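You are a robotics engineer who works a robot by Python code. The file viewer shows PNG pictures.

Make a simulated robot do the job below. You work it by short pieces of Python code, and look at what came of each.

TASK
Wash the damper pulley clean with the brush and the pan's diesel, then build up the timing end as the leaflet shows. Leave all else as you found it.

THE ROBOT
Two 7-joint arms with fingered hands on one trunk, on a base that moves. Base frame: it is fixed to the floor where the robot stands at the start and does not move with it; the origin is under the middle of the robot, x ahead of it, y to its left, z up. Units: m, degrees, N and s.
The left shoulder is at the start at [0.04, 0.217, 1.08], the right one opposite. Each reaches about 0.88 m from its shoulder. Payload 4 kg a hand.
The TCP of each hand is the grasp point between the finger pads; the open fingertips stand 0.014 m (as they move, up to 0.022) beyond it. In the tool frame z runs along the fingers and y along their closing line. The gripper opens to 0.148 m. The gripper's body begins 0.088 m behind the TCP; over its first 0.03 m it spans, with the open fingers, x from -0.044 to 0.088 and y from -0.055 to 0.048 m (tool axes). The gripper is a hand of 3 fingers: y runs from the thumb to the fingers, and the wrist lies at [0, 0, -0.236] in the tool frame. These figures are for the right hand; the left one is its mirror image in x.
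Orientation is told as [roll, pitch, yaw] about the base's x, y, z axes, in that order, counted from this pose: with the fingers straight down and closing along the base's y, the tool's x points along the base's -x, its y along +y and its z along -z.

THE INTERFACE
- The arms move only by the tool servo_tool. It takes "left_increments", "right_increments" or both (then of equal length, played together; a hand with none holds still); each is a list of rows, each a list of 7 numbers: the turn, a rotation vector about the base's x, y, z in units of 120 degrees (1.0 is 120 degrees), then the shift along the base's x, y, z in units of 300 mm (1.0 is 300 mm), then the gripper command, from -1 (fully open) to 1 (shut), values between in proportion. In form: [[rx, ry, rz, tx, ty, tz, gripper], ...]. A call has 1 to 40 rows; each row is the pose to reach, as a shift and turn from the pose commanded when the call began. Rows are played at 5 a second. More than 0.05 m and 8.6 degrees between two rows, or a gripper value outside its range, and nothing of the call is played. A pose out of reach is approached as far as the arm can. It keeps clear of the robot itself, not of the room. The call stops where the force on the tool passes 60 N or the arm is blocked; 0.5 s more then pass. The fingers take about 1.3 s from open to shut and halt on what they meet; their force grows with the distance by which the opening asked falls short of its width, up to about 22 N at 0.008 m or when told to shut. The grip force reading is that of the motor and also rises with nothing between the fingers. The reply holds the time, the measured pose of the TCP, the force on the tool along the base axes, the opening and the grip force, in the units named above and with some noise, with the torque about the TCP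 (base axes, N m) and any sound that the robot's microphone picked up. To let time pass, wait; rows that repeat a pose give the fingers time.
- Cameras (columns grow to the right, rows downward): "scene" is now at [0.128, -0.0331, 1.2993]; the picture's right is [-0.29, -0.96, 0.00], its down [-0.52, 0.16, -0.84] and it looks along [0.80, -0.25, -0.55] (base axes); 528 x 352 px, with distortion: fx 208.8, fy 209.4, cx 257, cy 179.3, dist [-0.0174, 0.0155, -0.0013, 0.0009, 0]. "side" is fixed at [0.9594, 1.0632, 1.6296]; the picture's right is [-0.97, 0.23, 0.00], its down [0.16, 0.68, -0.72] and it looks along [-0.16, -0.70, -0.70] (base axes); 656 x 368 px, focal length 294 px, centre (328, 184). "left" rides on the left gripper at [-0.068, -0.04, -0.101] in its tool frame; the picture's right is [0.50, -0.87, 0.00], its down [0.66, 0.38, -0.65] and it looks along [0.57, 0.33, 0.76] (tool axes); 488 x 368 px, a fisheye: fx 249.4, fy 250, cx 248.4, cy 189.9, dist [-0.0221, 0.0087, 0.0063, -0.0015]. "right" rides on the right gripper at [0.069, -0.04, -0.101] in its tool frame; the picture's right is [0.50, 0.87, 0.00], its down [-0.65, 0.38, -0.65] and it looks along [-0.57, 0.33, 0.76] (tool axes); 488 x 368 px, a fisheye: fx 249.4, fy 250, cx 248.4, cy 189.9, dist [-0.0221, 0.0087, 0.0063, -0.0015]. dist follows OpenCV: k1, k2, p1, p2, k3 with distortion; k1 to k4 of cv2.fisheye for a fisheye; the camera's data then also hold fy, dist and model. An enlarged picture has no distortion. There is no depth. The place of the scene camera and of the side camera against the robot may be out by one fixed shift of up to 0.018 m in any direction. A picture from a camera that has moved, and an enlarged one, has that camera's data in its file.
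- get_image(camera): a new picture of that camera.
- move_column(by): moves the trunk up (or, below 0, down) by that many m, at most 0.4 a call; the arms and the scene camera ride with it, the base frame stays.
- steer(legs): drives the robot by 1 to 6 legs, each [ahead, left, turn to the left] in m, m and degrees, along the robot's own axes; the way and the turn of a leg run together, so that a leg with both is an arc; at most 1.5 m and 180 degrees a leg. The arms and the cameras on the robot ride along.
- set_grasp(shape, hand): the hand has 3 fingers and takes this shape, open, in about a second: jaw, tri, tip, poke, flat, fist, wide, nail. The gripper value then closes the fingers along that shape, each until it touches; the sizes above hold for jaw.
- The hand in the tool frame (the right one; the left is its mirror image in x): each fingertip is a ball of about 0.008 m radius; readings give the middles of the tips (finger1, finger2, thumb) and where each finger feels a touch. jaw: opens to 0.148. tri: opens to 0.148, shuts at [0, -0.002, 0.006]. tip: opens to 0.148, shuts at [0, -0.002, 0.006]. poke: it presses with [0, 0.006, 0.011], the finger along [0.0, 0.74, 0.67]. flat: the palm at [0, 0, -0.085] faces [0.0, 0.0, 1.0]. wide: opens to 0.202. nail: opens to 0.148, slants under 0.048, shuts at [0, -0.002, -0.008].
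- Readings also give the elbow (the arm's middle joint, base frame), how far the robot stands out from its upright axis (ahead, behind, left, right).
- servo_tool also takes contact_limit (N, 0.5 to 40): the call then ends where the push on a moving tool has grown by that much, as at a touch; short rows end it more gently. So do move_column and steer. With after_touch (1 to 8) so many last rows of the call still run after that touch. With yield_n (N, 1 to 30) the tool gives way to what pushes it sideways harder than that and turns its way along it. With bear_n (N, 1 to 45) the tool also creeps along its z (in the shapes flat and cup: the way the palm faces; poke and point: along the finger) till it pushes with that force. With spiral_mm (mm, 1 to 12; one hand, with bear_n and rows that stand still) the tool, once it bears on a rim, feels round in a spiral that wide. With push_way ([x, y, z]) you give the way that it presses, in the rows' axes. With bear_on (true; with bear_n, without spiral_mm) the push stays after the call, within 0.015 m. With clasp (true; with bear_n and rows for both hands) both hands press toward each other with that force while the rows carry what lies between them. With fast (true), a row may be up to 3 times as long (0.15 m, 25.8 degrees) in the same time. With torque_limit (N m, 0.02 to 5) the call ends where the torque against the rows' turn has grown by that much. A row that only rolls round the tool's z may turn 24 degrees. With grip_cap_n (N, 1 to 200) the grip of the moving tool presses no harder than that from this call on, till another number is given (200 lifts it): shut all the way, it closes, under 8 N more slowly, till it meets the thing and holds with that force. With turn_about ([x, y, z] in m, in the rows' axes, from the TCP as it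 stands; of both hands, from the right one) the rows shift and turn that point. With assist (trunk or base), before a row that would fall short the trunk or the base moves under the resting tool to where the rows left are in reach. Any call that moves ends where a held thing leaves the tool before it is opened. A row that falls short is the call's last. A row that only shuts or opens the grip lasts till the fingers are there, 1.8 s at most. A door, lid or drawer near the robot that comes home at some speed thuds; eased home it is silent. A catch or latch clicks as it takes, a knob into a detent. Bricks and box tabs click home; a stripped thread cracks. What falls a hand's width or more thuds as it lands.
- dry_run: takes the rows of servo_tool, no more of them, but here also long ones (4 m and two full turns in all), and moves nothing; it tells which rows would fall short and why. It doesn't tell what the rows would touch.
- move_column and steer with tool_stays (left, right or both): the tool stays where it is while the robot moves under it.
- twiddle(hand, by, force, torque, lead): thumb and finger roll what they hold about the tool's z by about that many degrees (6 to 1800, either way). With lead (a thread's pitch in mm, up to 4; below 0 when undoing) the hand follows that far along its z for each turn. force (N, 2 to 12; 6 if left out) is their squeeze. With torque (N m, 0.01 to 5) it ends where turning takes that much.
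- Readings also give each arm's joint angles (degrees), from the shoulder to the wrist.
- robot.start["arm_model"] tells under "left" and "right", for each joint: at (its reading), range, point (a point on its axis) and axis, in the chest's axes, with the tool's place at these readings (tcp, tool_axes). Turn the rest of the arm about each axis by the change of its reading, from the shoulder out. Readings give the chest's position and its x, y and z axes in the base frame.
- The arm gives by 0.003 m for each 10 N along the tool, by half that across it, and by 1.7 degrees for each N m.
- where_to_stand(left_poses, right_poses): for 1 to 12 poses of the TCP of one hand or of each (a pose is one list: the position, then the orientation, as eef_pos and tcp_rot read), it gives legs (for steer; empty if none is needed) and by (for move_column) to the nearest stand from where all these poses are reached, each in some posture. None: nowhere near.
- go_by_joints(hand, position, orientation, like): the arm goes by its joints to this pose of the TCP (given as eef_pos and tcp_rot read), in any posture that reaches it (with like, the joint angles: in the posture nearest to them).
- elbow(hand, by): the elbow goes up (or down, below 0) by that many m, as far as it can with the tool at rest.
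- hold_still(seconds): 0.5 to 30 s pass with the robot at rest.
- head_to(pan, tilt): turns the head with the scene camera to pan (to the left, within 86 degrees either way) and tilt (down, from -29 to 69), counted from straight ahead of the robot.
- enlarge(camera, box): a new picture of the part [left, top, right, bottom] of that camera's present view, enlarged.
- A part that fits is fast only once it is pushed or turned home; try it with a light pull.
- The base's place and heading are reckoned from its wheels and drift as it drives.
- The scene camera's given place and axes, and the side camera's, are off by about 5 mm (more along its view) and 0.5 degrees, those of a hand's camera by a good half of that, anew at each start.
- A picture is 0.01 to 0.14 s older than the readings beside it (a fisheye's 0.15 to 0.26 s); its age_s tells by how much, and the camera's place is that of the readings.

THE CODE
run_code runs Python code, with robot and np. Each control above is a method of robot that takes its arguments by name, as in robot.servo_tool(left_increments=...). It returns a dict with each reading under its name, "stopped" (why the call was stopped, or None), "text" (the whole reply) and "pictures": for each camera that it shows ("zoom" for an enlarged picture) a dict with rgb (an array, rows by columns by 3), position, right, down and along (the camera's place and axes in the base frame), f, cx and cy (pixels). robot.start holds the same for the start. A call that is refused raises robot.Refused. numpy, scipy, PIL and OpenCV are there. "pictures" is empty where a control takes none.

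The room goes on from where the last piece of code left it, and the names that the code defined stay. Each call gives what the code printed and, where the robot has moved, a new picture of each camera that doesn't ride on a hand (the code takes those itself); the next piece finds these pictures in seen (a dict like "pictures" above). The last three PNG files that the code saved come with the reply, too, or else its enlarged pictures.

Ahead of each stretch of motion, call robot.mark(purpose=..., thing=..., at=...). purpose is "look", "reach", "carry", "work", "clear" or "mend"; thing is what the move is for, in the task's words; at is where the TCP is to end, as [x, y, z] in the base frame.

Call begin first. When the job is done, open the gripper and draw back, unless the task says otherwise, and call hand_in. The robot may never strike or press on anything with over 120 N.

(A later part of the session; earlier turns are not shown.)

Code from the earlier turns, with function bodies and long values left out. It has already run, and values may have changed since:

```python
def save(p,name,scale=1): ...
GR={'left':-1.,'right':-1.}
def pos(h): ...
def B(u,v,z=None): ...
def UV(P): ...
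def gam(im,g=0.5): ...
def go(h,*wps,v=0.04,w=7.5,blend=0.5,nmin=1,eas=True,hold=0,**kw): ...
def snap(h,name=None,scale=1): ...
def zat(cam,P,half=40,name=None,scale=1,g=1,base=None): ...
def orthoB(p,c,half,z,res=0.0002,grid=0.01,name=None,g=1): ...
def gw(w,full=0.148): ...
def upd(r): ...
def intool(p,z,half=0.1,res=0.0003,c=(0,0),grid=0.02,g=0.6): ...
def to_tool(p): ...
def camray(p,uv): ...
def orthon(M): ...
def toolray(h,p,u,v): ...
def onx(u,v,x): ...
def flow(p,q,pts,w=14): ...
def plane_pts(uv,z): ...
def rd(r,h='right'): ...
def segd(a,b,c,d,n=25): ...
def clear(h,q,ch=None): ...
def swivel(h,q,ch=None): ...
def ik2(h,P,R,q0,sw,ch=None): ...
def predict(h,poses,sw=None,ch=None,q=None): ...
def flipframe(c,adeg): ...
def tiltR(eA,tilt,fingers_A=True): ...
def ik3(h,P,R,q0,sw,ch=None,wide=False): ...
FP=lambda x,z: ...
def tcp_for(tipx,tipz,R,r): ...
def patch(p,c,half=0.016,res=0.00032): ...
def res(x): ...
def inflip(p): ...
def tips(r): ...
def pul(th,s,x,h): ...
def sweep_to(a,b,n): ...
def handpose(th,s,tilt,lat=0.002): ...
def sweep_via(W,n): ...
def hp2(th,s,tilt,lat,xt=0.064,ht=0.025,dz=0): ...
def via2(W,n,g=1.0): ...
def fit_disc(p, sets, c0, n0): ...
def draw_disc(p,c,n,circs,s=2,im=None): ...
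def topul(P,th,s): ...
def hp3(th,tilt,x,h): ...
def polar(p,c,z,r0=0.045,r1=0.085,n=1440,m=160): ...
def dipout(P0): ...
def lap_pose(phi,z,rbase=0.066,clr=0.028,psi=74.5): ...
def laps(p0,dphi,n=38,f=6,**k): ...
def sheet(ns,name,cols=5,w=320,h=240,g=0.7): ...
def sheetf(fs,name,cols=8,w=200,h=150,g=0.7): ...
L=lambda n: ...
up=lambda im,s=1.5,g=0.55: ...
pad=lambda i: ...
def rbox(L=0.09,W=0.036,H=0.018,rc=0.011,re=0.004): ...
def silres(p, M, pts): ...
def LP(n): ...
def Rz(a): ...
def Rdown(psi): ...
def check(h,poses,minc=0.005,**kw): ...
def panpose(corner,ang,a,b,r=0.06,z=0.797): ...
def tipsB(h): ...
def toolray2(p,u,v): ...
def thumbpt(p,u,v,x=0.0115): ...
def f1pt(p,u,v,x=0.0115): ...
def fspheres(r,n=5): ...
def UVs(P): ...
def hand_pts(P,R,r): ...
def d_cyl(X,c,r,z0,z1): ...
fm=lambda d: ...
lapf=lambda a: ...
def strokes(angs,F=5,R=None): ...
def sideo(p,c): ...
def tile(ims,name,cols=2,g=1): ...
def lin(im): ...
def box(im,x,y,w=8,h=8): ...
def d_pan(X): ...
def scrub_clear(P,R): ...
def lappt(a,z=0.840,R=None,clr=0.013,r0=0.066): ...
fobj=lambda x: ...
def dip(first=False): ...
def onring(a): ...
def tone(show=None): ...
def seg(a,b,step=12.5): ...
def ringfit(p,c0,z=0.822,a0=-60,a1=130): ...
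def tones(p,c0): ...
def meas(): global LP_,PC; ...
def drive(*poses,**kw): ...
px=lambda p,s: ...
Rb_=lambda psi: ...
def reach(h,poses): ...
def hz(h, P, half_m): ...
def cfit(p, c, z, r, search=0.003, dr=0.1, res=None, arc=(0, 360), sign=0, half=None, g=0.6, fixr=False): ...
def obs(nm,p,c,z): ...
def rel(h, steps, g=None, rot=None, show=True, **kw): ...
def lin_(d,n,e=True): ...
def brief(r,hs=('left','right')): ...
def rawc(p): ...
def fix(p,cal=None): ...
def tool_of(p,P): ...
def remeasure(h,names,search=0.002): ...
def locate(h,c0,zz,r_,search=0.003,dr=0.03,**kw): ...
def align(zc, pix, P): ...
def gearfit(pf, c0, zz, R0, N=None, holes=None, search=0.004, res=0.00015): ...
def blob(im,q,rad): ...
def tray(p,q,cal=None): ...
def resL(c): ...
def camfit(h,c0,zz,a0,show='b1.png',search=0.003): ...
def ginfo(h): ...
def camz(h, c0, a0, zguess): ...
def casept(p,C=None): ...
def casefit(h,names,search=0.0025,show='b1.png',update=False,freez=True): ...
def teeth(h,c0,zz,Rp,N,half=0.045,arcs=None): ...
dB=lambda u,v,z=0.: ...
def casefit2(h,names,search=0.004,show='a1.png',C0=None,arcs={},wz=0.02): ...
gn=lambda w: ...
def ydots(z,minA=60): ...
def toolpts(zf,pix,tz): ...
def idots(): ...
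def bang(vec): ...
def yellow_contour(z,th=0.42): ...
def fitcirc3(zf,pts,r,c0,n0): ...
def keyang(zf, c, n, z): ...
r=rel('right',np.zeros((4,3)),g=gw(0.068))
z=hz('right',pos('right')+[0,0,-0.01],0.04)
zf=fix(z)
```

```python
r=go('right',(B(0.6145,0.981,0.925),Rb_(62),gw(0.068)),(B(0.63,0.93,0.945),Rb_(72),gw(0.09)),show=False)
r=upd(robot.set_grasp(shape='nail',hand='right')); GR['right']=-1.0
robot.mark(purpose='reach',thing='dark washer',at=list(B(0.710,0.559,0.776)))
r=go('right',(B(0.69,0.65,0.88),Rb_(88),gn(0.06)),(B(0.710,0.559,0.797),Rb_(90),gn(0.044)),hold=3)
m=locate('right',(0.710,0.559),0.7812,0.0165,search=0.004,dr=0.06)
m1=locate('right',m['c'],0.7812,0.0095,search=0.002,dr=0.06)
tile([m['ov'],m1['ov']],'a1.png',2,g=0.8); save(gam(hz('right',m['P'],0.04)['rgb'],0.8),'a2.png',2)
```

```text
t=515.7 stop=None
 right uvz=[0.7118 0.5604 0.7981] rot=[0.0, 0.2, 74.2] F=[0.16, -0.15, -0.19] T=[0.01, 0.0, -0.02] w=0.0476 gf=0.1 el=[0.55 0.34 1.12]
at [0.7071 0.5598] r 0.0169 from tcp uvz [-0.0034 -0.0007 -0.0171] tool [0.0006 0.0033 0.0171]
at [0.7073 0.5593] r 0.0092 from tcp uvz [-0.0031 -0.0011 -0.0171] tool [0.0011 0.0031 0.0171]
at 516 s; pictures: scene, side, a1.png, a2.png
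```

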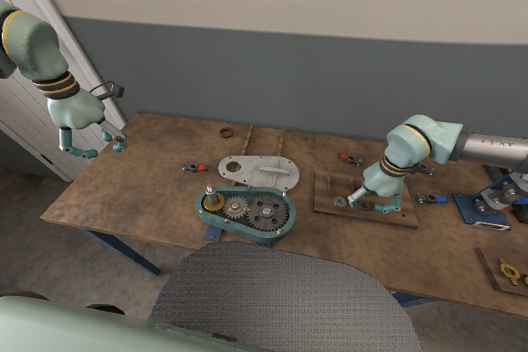

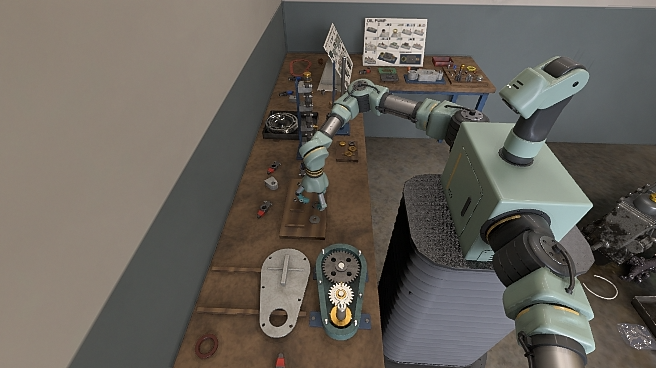

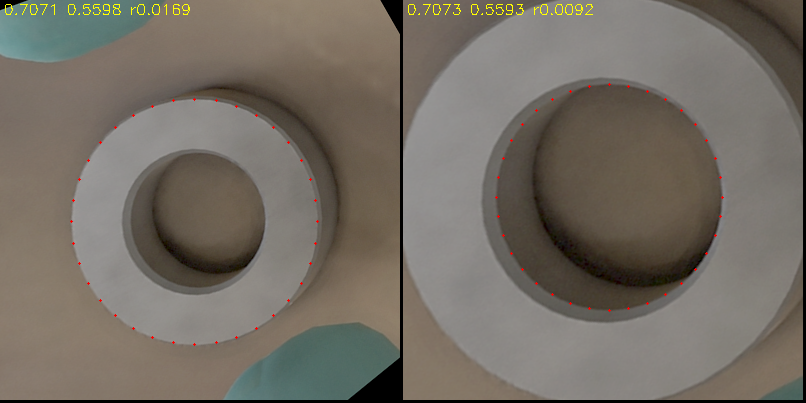

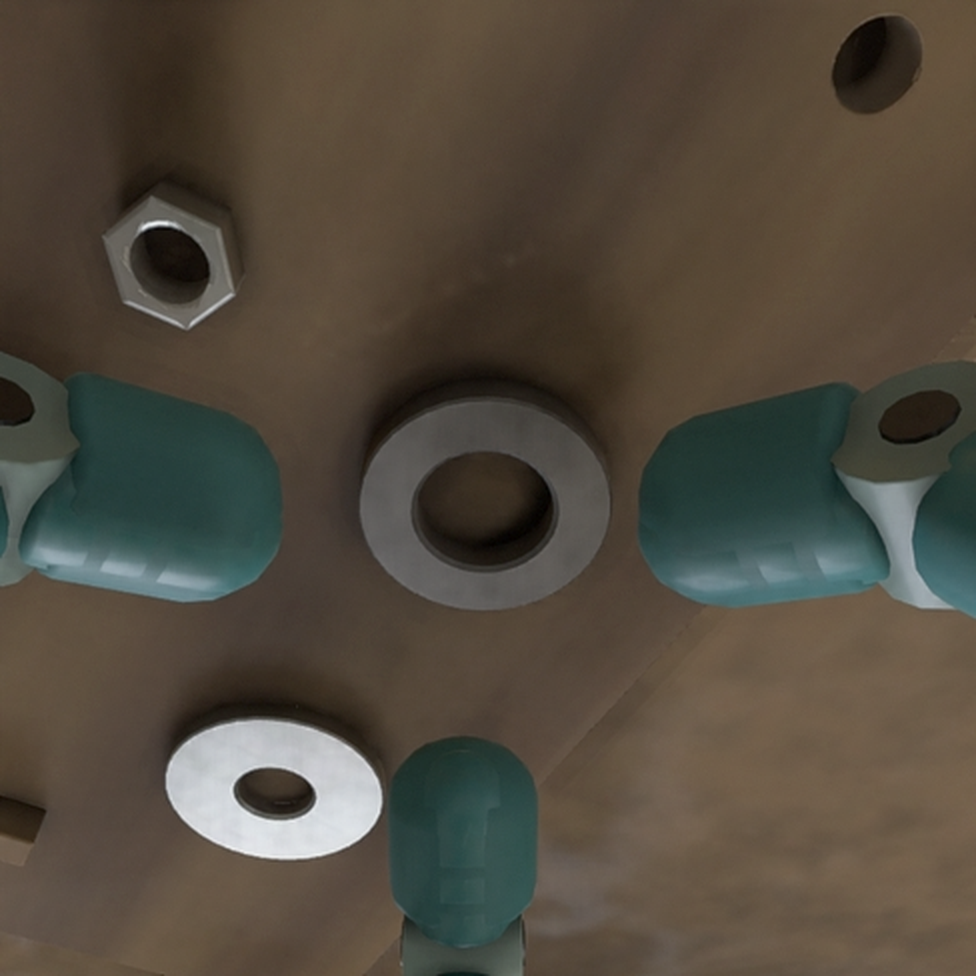

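```python
r=rel('right',lin_(dB(-0.0024,-0.0008,-0.017),4),g=gn(0.043),show=False)
r=rel('right',lin_([0,0,-0.009],4,False),contact_limit=2.5)
r=rel('right',[[0,0,0]]*2,g=1.0,grip_cap_n=7,bear_n=3); ginfo('right')
robot.mark(purpose='carry',thing='dark washer',at=list(B(0.6125,0.922,0.823)))
r=rel('right',[[0,0,0.002],[0,0,0.008],[0,0,0.016],[0,0,0.016],[0,0,0.016]],g=1.0)
zf=fix(snap('right')); m=locate('right',UV(zf['tcp'])[:2],zf['tcp'][2]+0.0045,0.0169,search=0.003,dr=0.04)
save(gam(hz('right',m['P'],0.03)['rgb'],0.8),'a2.png',2); save(m['ov'],'a1.png')
```

```text
t=518.4 stop=stopped in row 4 (right hand): the force on the tool changed by as much as 
 right uvz=[0.7096 0.5587 0.7763] rot=[0.1, 0.2, 74.3] F=[0.1, -0.2, 0.9] T=[0.02, -0.01, 0.02] w=0.0435 gf=0.1 el=[0.55 0.34 1.11]
t=520.1 stop=None
 right uvz=[0.7099 0.5583 0.776 ] rot=[0.0, 0.2, 74.2] F=[-1.05, -1.26, 3.7] T=[0.05, -0.01, -0.04] w=0.0302 gf=4.6 el=[0.55 0.34 1.11]
   touch=[[0.014, 0.0077, -0.0054], [-0.0147, 0.0074, -0.0059], [0.0005, -0.0167, -0.0059]]
  tips [[0.0183, 0.0104, -0.0092], [-0.0189, 0.0108, -0.0093], [-0.0001, -0.0215, -0.0079]]
t=521.4 stop=None
 right uvz=[0.709  0.5594 0.7894] rot=[0.0, 0.2, 74.2] F=[-0.16, 0.37, -0.34] T=[0.0, -0.01, 0.01] w=0.0288 gf=7.0 el=[0.55 0.34 1.12]
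   touch=[[0.0166, 0.0064, -0.0022], [-0.0151, 0.0068, -0.002], [0.0003, -0.0169, -0.0022]]
at [0.7093 0.5576] r 0.0163 from tcp uvz [ 0.0001 -0.0008  0.0045] tool [ 0.0009 -0.0001 -0.0045]
at 521 s; pictures: scene, side, a2.png, a1.png
```

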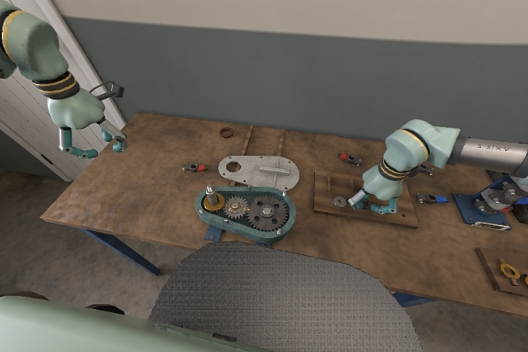

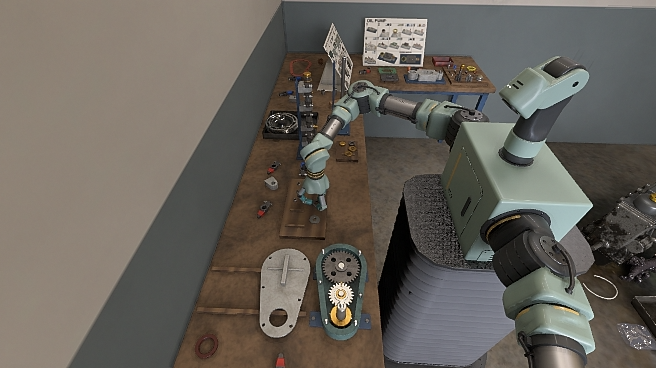

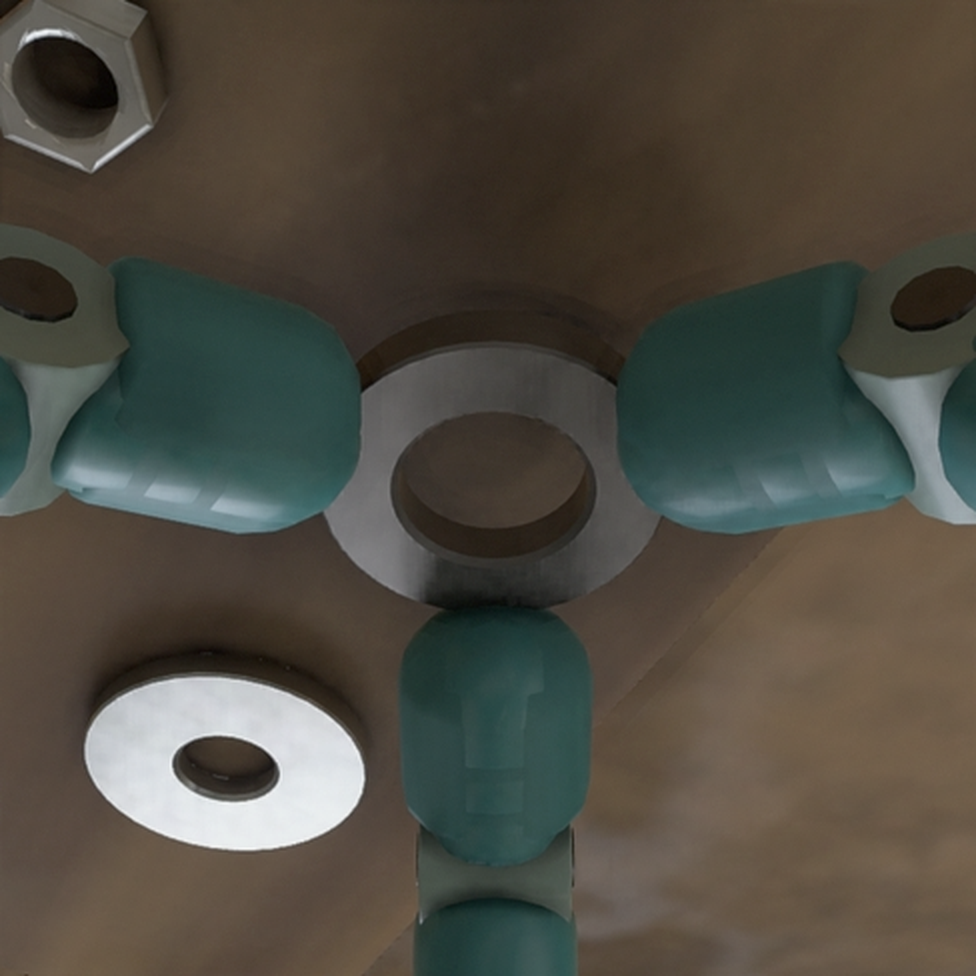

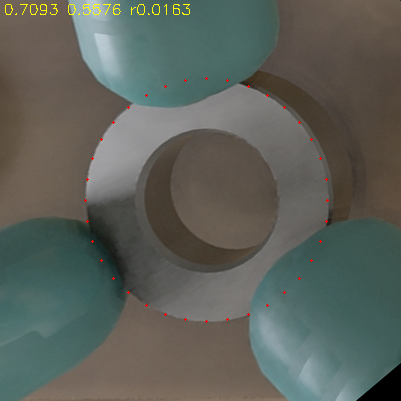

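```python
r=go('right',(B(0.70,0.60,0.84),Rb_(90),1),(B(0.63,0.82,0.865),Rb_(90),1),(B(0.6125,0.915,0.86),Rb_(90),1),(B(0.6125,0.9225,0.838),Rb_(90),1),hold=3,grip_cap_n=5)
zf=fix(snap('right')); m=locate('right',UV(zf['tcp'])[:2],zf['tcp'][2]+0.001,0.0169,search=0.003,dr=0.04)
m1=locate('right',m['c'],zf['tcp'][2]+0.001,0.0100,search=0.002,dr=0.03)
C=casefit2('right',['crank','cam','dowB','stFR'],search=0.003,C0=dict(c=np.array([0.613,0.836]),a=90.4,z=0.828),show=None)
print('stub',UV(casept((0.0862,0,0),C)))
save(gam(hz('right',m['P'],0.03)['rgb'],0.8),'a2.png',2); tile([m['ov'],m1['ov']],'a1.png')
zs=zat('scene',B(0.612,0.922,0.83)+np.array([0,0,0.0145]),(30,20),'a3.png',g=0.7,scale=2)
```

```text
t=524.7 stop=None
 right uvz=[0.6124 0.9227 0.8391] rot=[0.2, -0.2, 74.7] F=[0.32, 0.22, -0.39] T=[-0.01, -0.01, 0.03] w=0.0291 gf=4.9 el=[0.62 0.64 1.12]
   touch=[[0.0162, 0.0061, -0.0019], [-0.0148, 0.0065, -0.0019], [-0.0007, -0.0183, -0.002]]
at [0.6116 0.9239] r 0.0171 from tcp uvz [-0.0012  0.0015  0.001 ] tool [-0.0015  0.0012 -0.001 ]
at [0.6115 0.9239] r 0.0101 from tcp uvz [-0.0013  0.0015  0.001 ] tool [-0.0015  0.0013 -0.001 ]
case [0.6138 0.8366] a 90.58 z 0.8272 res mm [0.14 0.45 0.53 0.05] tcp [0.6128 0.9224 0.8384]
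stub [0.613  0.9228 0.8272]
at 525 s; pictures: scene, side, a2.png, a1.png, a3.png
```

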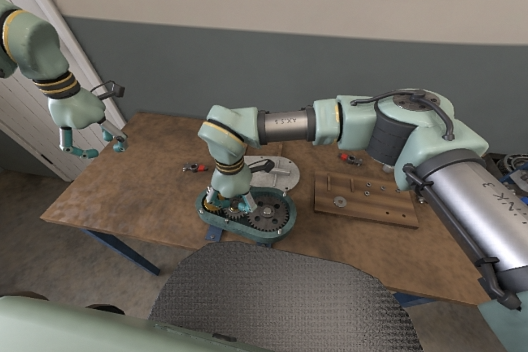

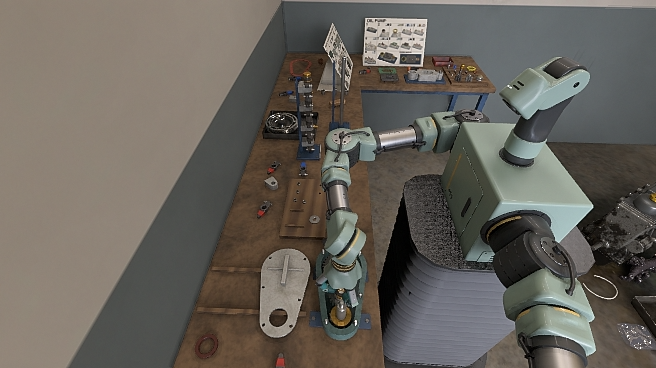

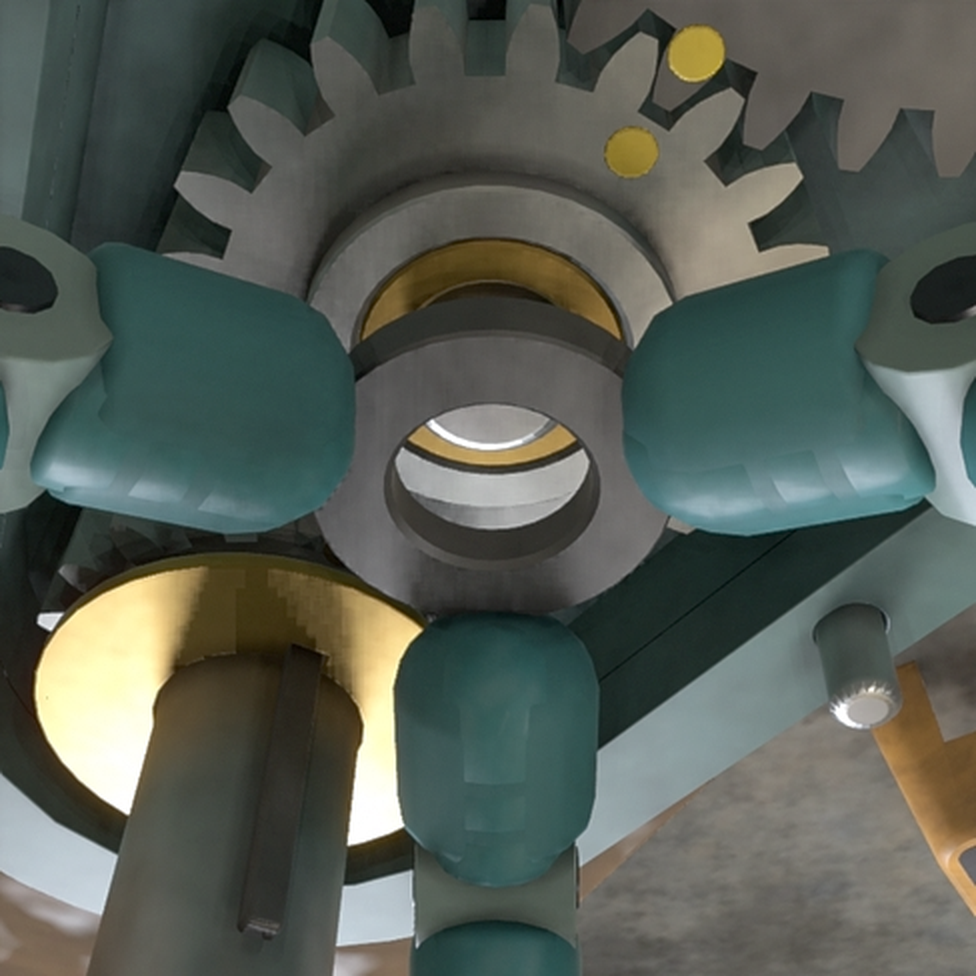

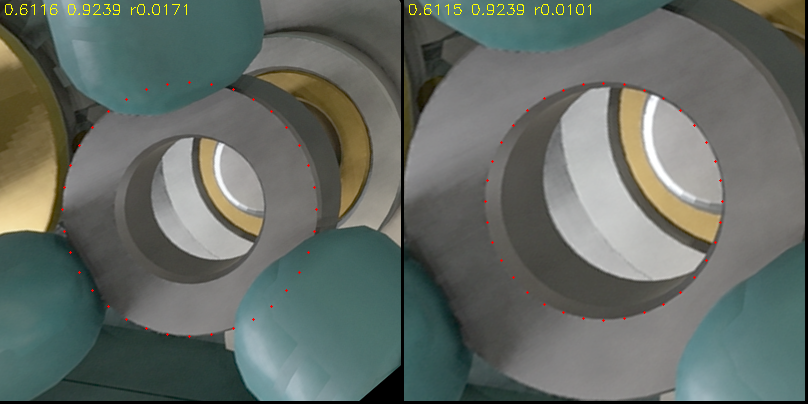

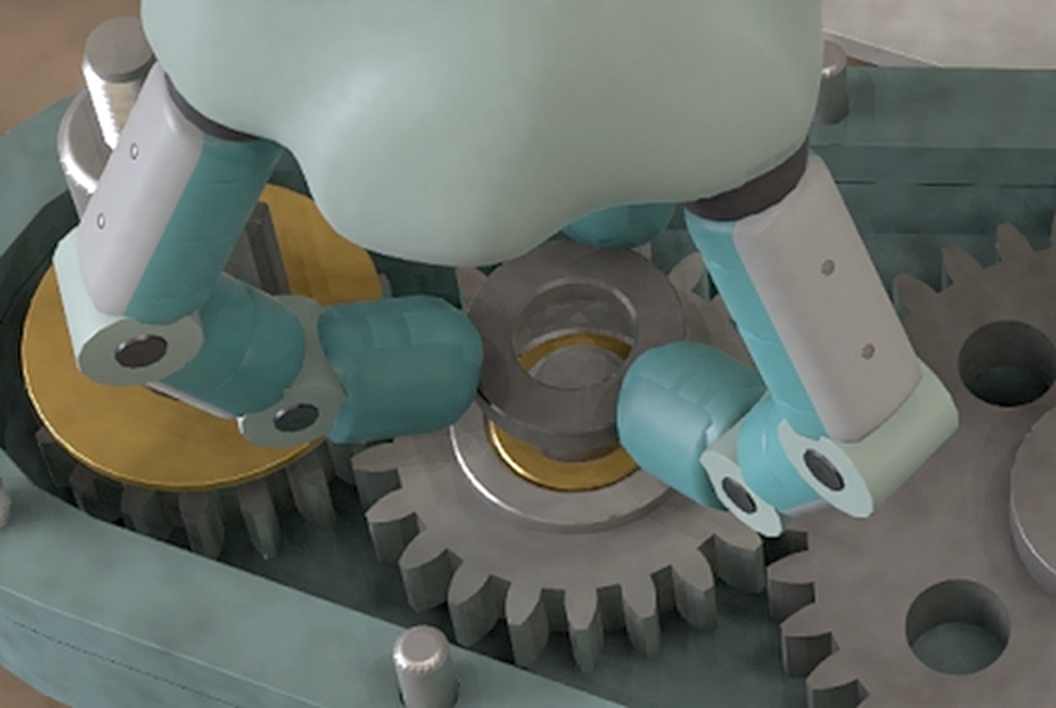

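```python
st=[dB(0.001,-0.0003,-0.002),dB(0.001,-0.0003,-0.005)]+[dB(0.001,-0.0003,-0.005-0.002*k) for k in range(1,8)]
r=rel('right',st,g=1.0,contact_limit=1.5); print(r.get('heard'))
z=hz('right',pos('right'),0.03); print(UV(fix(z)['tcp'])); save(gam(z['rgb'],0.8),'a2.png',2)
zs=zat('scene',B(0.612,0.922,0.83)+np.array([0,0,0.0145]),(30,20),'a3.png',g=0.7,scale=2)
```

```text
t=526.7 stop=stopped in row 8 (right hand): the force on the tool changed by as much as 
 right uvz=[0.6126 0.9228 0.8276] rot=[0.3, -0.2, 74.7] F=[-0.4, 1.1, 0.6] T=[-0.03, 0.01, 0.0] w=0.0291 gf=5.8 el=[0.62 0.64 1.11]
   touch=[[0.0149, 0.0051, -0.0022], [-0.0143, 0.0063, -0.0023], [-0.0013, -0.018, -0.0019]]
None
[0.6124 0.9215 0.8274]
at 527 s; pictures: scene, side, a2.png, a3.png
```

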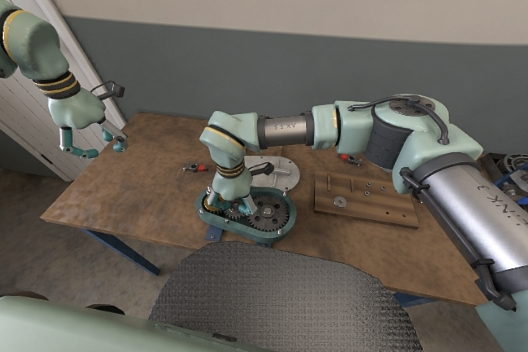

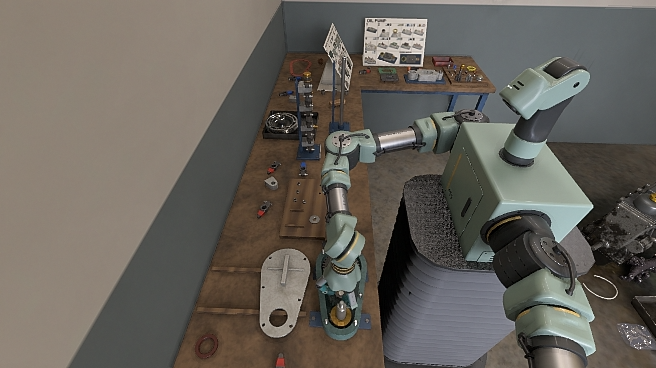

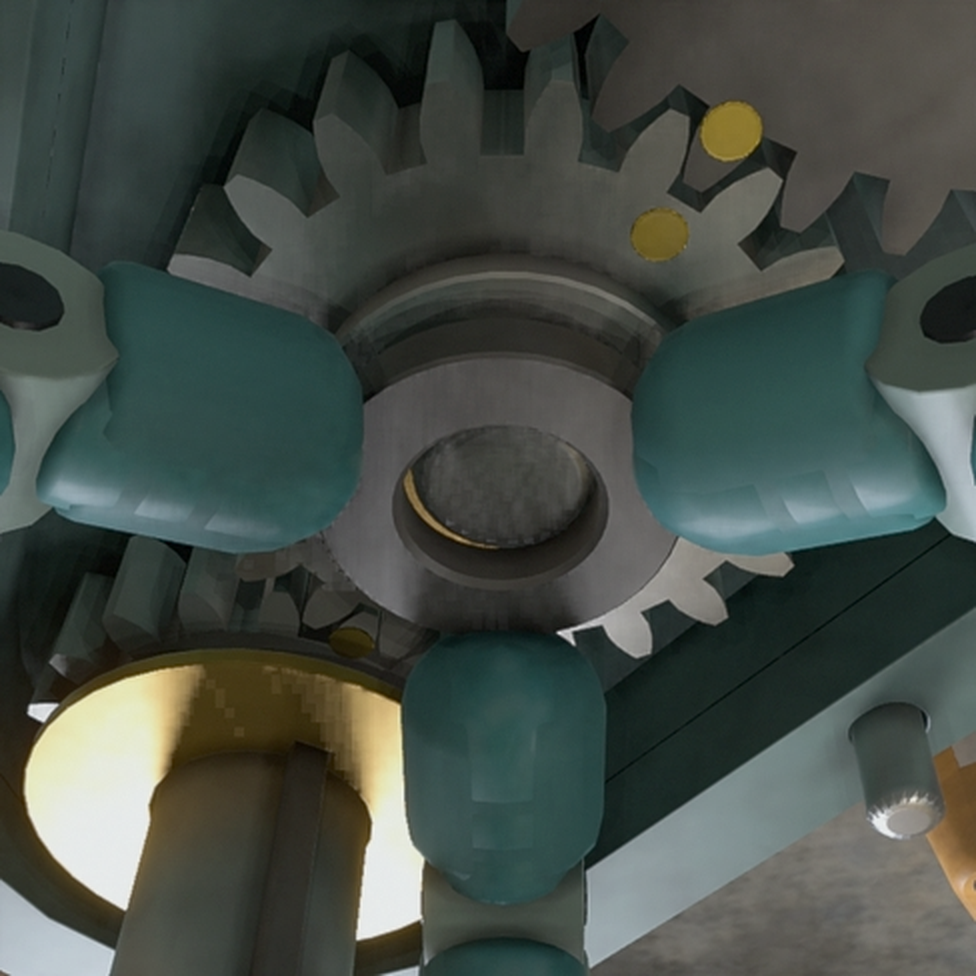

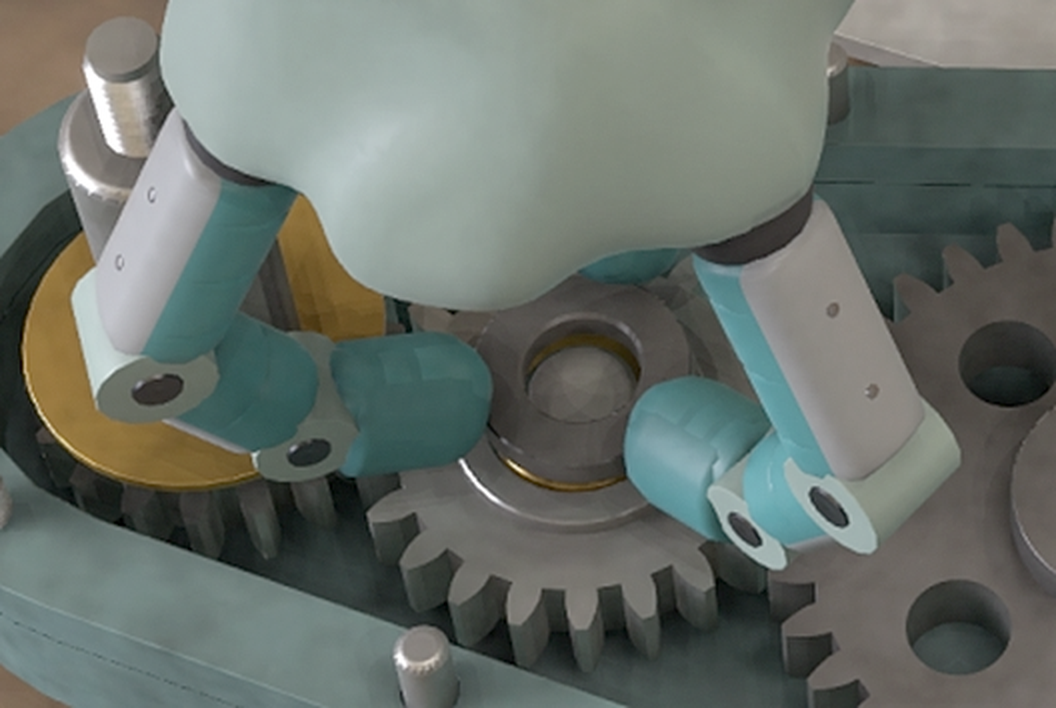

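```python
st=[dB(-0.0003*k,-0.00005*k,0) for k in range(1,4)]+[dB(-0.001,-0.00015,0)]*5
r=rel('right',st,g=1.0,bear_n=2); print(r.get('heard'))
z=hz('right',pos('right'),0.03); print(UV(fix(z)['tcp'])); save(gam(z['rgb'],0.8),'a2.png',2)
zs=zat('scene',B(0.612,0.922,0.83)+np.array([0,0,0.0145]),(30,20),'a3.png',g=0.7,scale=2)
```

```text
t=528.5 stop=None
 right uvz=[0.6127 0.9206 0.8265] rot=[0.2, -0.2, 74.7] F=[-0.3, 0.71, 1.27] T=[0.0, -0.01, -0.01] w=0.0292 gf=2.9 el=[0.62 0.64 1.11]
   touch=[[0.0155, 0.007, -0.0016], [-0.0153, 0.0072, -0.0018], [0.0002, -0.0179, -0.002]]
None
[0.6129 0.923  0.8266]
at 529 s; pictures: scene, side, a2.png, a3.png
```

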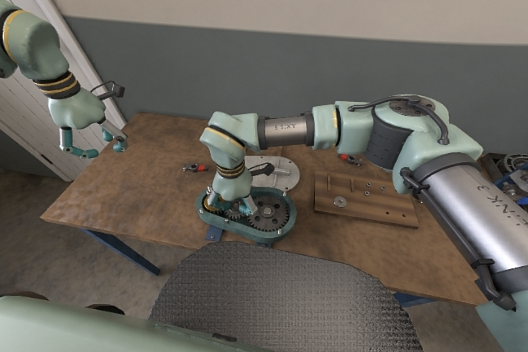

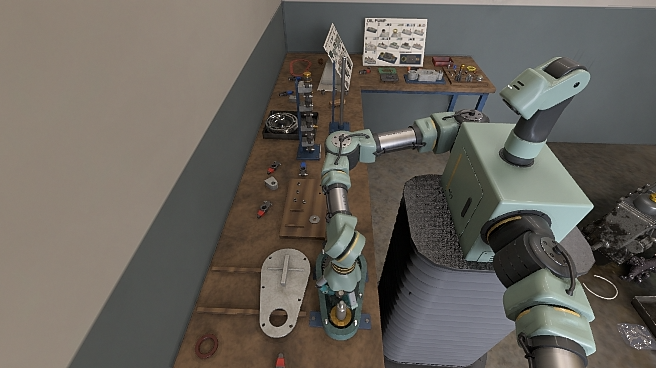

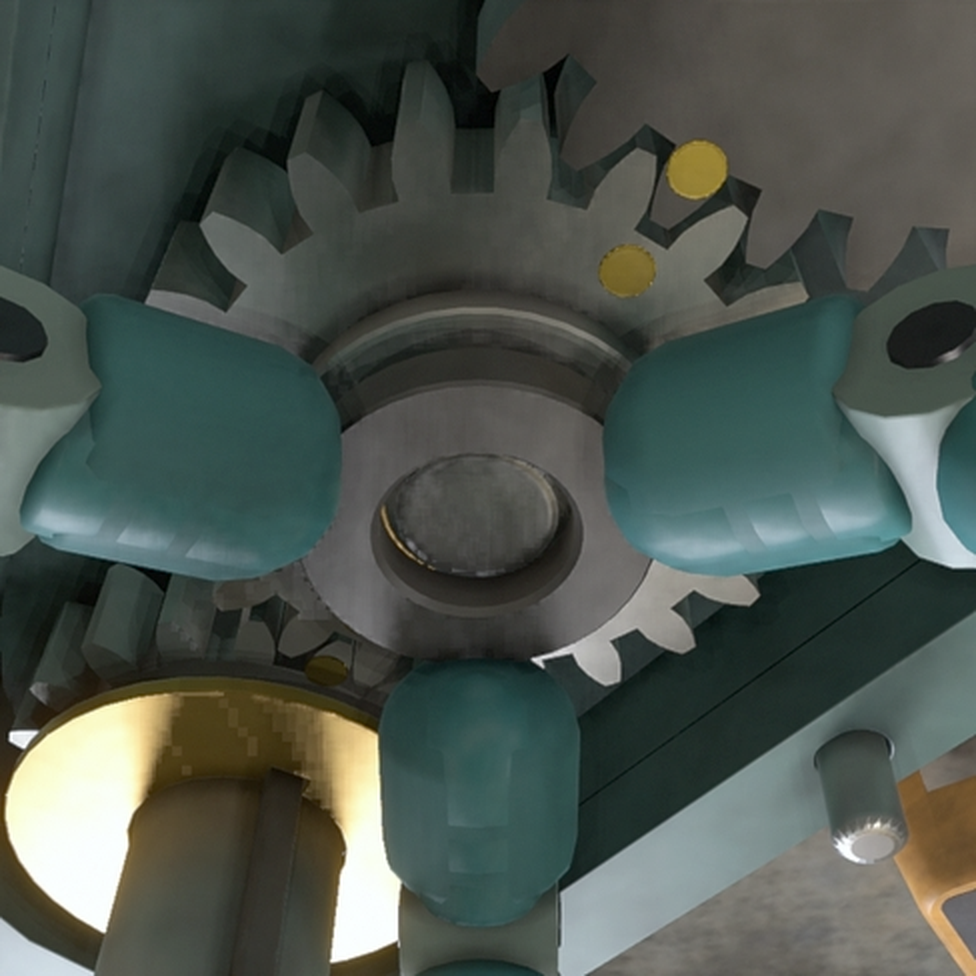

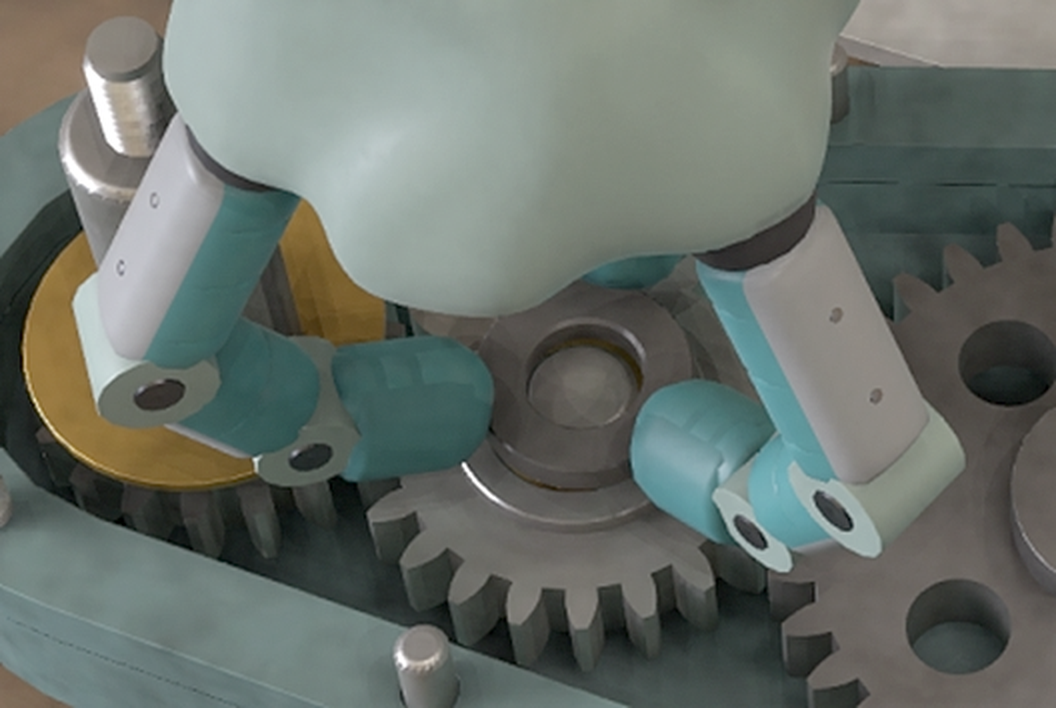

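```python
st=[dB(-0.0003,0,0),dB(-0.0006,0,0)]+[dB(-0.0007,0,0)]*5
r=rel('right',st,g=1.0,bear_n=3.5); print(r.get('heard'))
z=hz('right',pos('right'),0.03); print(UV(fix(z)['tcp'])); save(gam(z['rgb'],0.7),'a2.png',2)
zs=zat('scene',B(0.612,0.922,0.83)+np.array([0,0,0.0145]),(30,20),'a3.png',g=0.6,scale=2)
```

```text
t=530.2 stop=None
 right uvz=[0.6118 0.9222 0.8222] rot=[0.2, -0.2, 74.7] F=[0.45, 0.43, -0.23] T=[-0.03, 0.02, -0.01] w=0.0291 gf=3.6 el=[0.62 0.64 1.11]
   touch=[[0.0148, 0.0078, -0.0031], [-0.0168, 0.0072, -0.0025], [0.0003, -0.0171, -0.0021]]
None
[0.612  0.9223 0.8226]
at 530 s; pictures: scene, side, a2.png, a3.png
```

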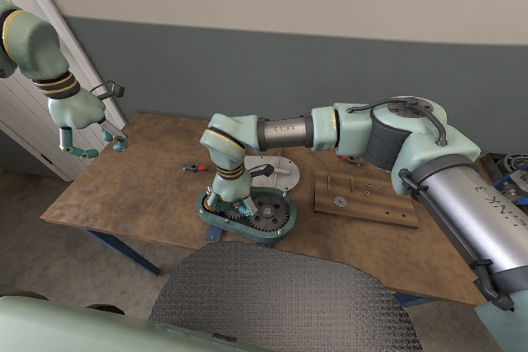

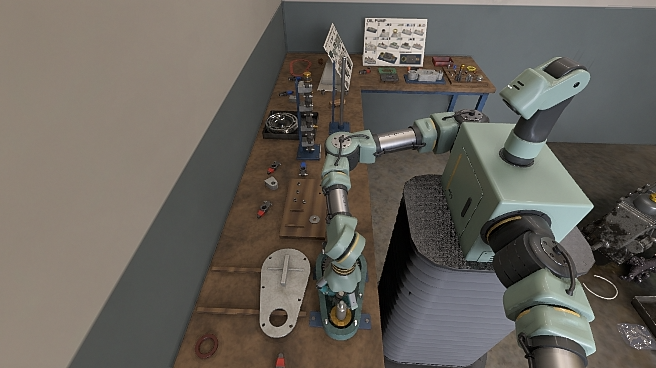

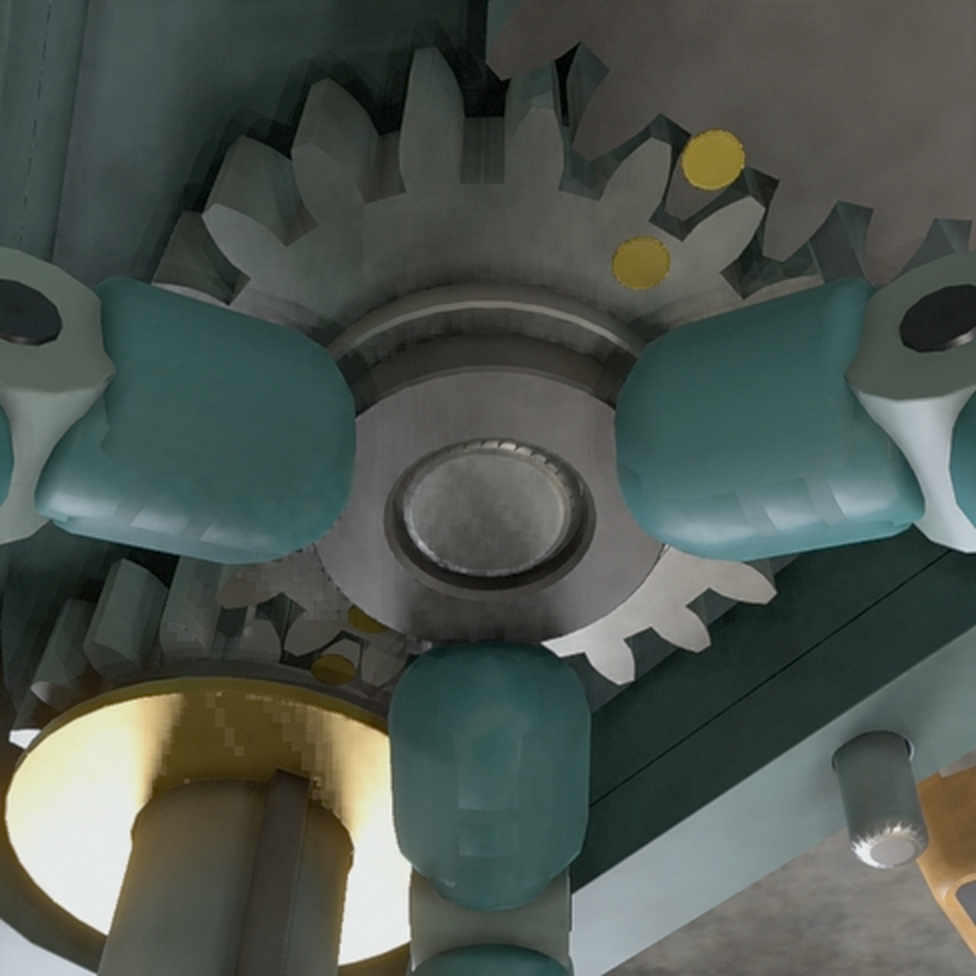

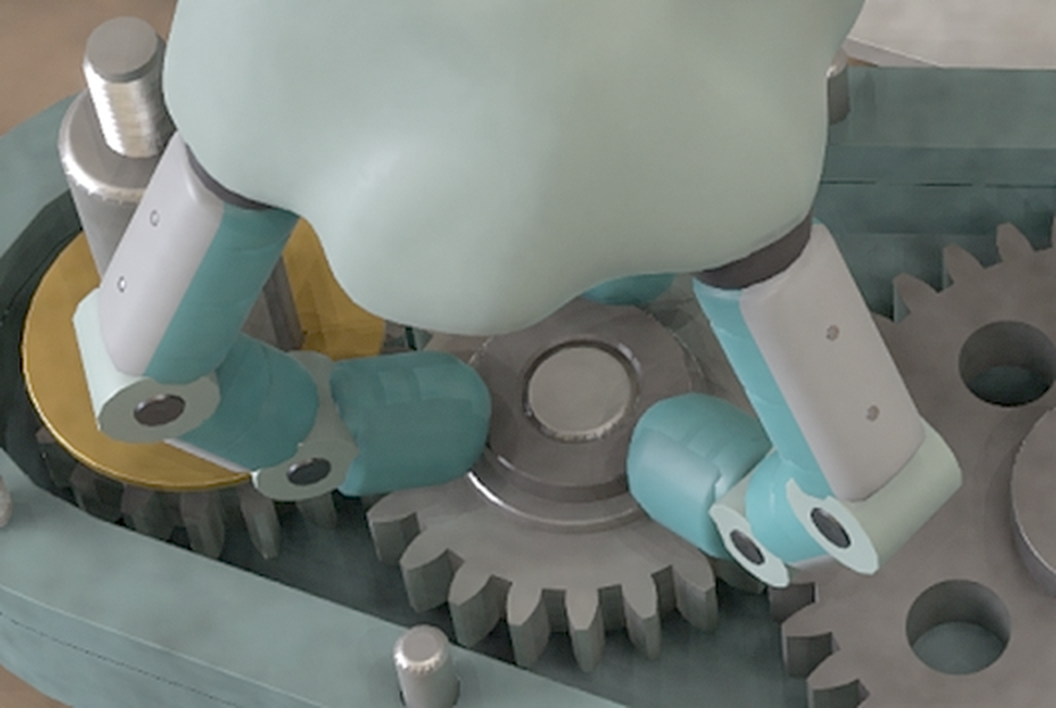

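```python
r=rel('right',lin_([0,0,-0.005],4,False),g=1.0,contact_limit=5); print(r.get('heard'))
z=hz('right',pos('right'),0.03); print(UV(fix(z)['tcp'])); save(gam(z['rgb'],0.7),'a2.png',2)
robot.mark(purpose='clear',thing='dark washer',at=list(B(0.60,0.85,0.93)))
r=rel('right',[[0,0,0.0005],[0,0,0.001],[0,0,0.004],[0,0,0.012],[0,0,0.025],[0,0,0.033],[0,0,0.035],[0,0,0.035],[0,0,0.035]],g=[gn(0.032),gn(0.038)]+[gn(0.040)]*7)
z=hz('right',B(0.612,0.922,0.826),0.03); save(gam(z['rgb'],0.7),'a1.png',2)
zs=zat('scene',B(0.612,0.922,0.83)+np.array([0,0,0.0145]),(30,20),'a3.png',g=0.6,scale=2)
```

```text
t=531.4 stop=stopped in row 3 (right hand): the force on the tool changed by as much as 
 right uvz=[0.612  0.9215 0.8237] rot=[0.3, -0.2, 74.7] F=[0.1, 0.8, 3.0] T=[-0.03, -0.01, -0.01] w=0.0288 gf=4.8 el=[0.62 0.64 1.11]
   touch=[[0.0145, 0.0068, -0.004], [-0.0158, 0.0069, -0.0025], [-0.0003, -0.0174, -0.0022]]
  heard: snap
snap
[0.6128 0.9225 0.8238]
t=534.0 stop=None
 right uvz=[0.6137 0.9219 0.858 ] rot=[0.2, -0.2, 74.7] F=[0.02, -0.02, 0.24] T=[0.01, 0.03, 0.03] w=0.0413 gf=0.1 el=[0.62 0.64 1.13]
at 534 s; pictures: scene, side, a2.png, a1.png, a3.png
```

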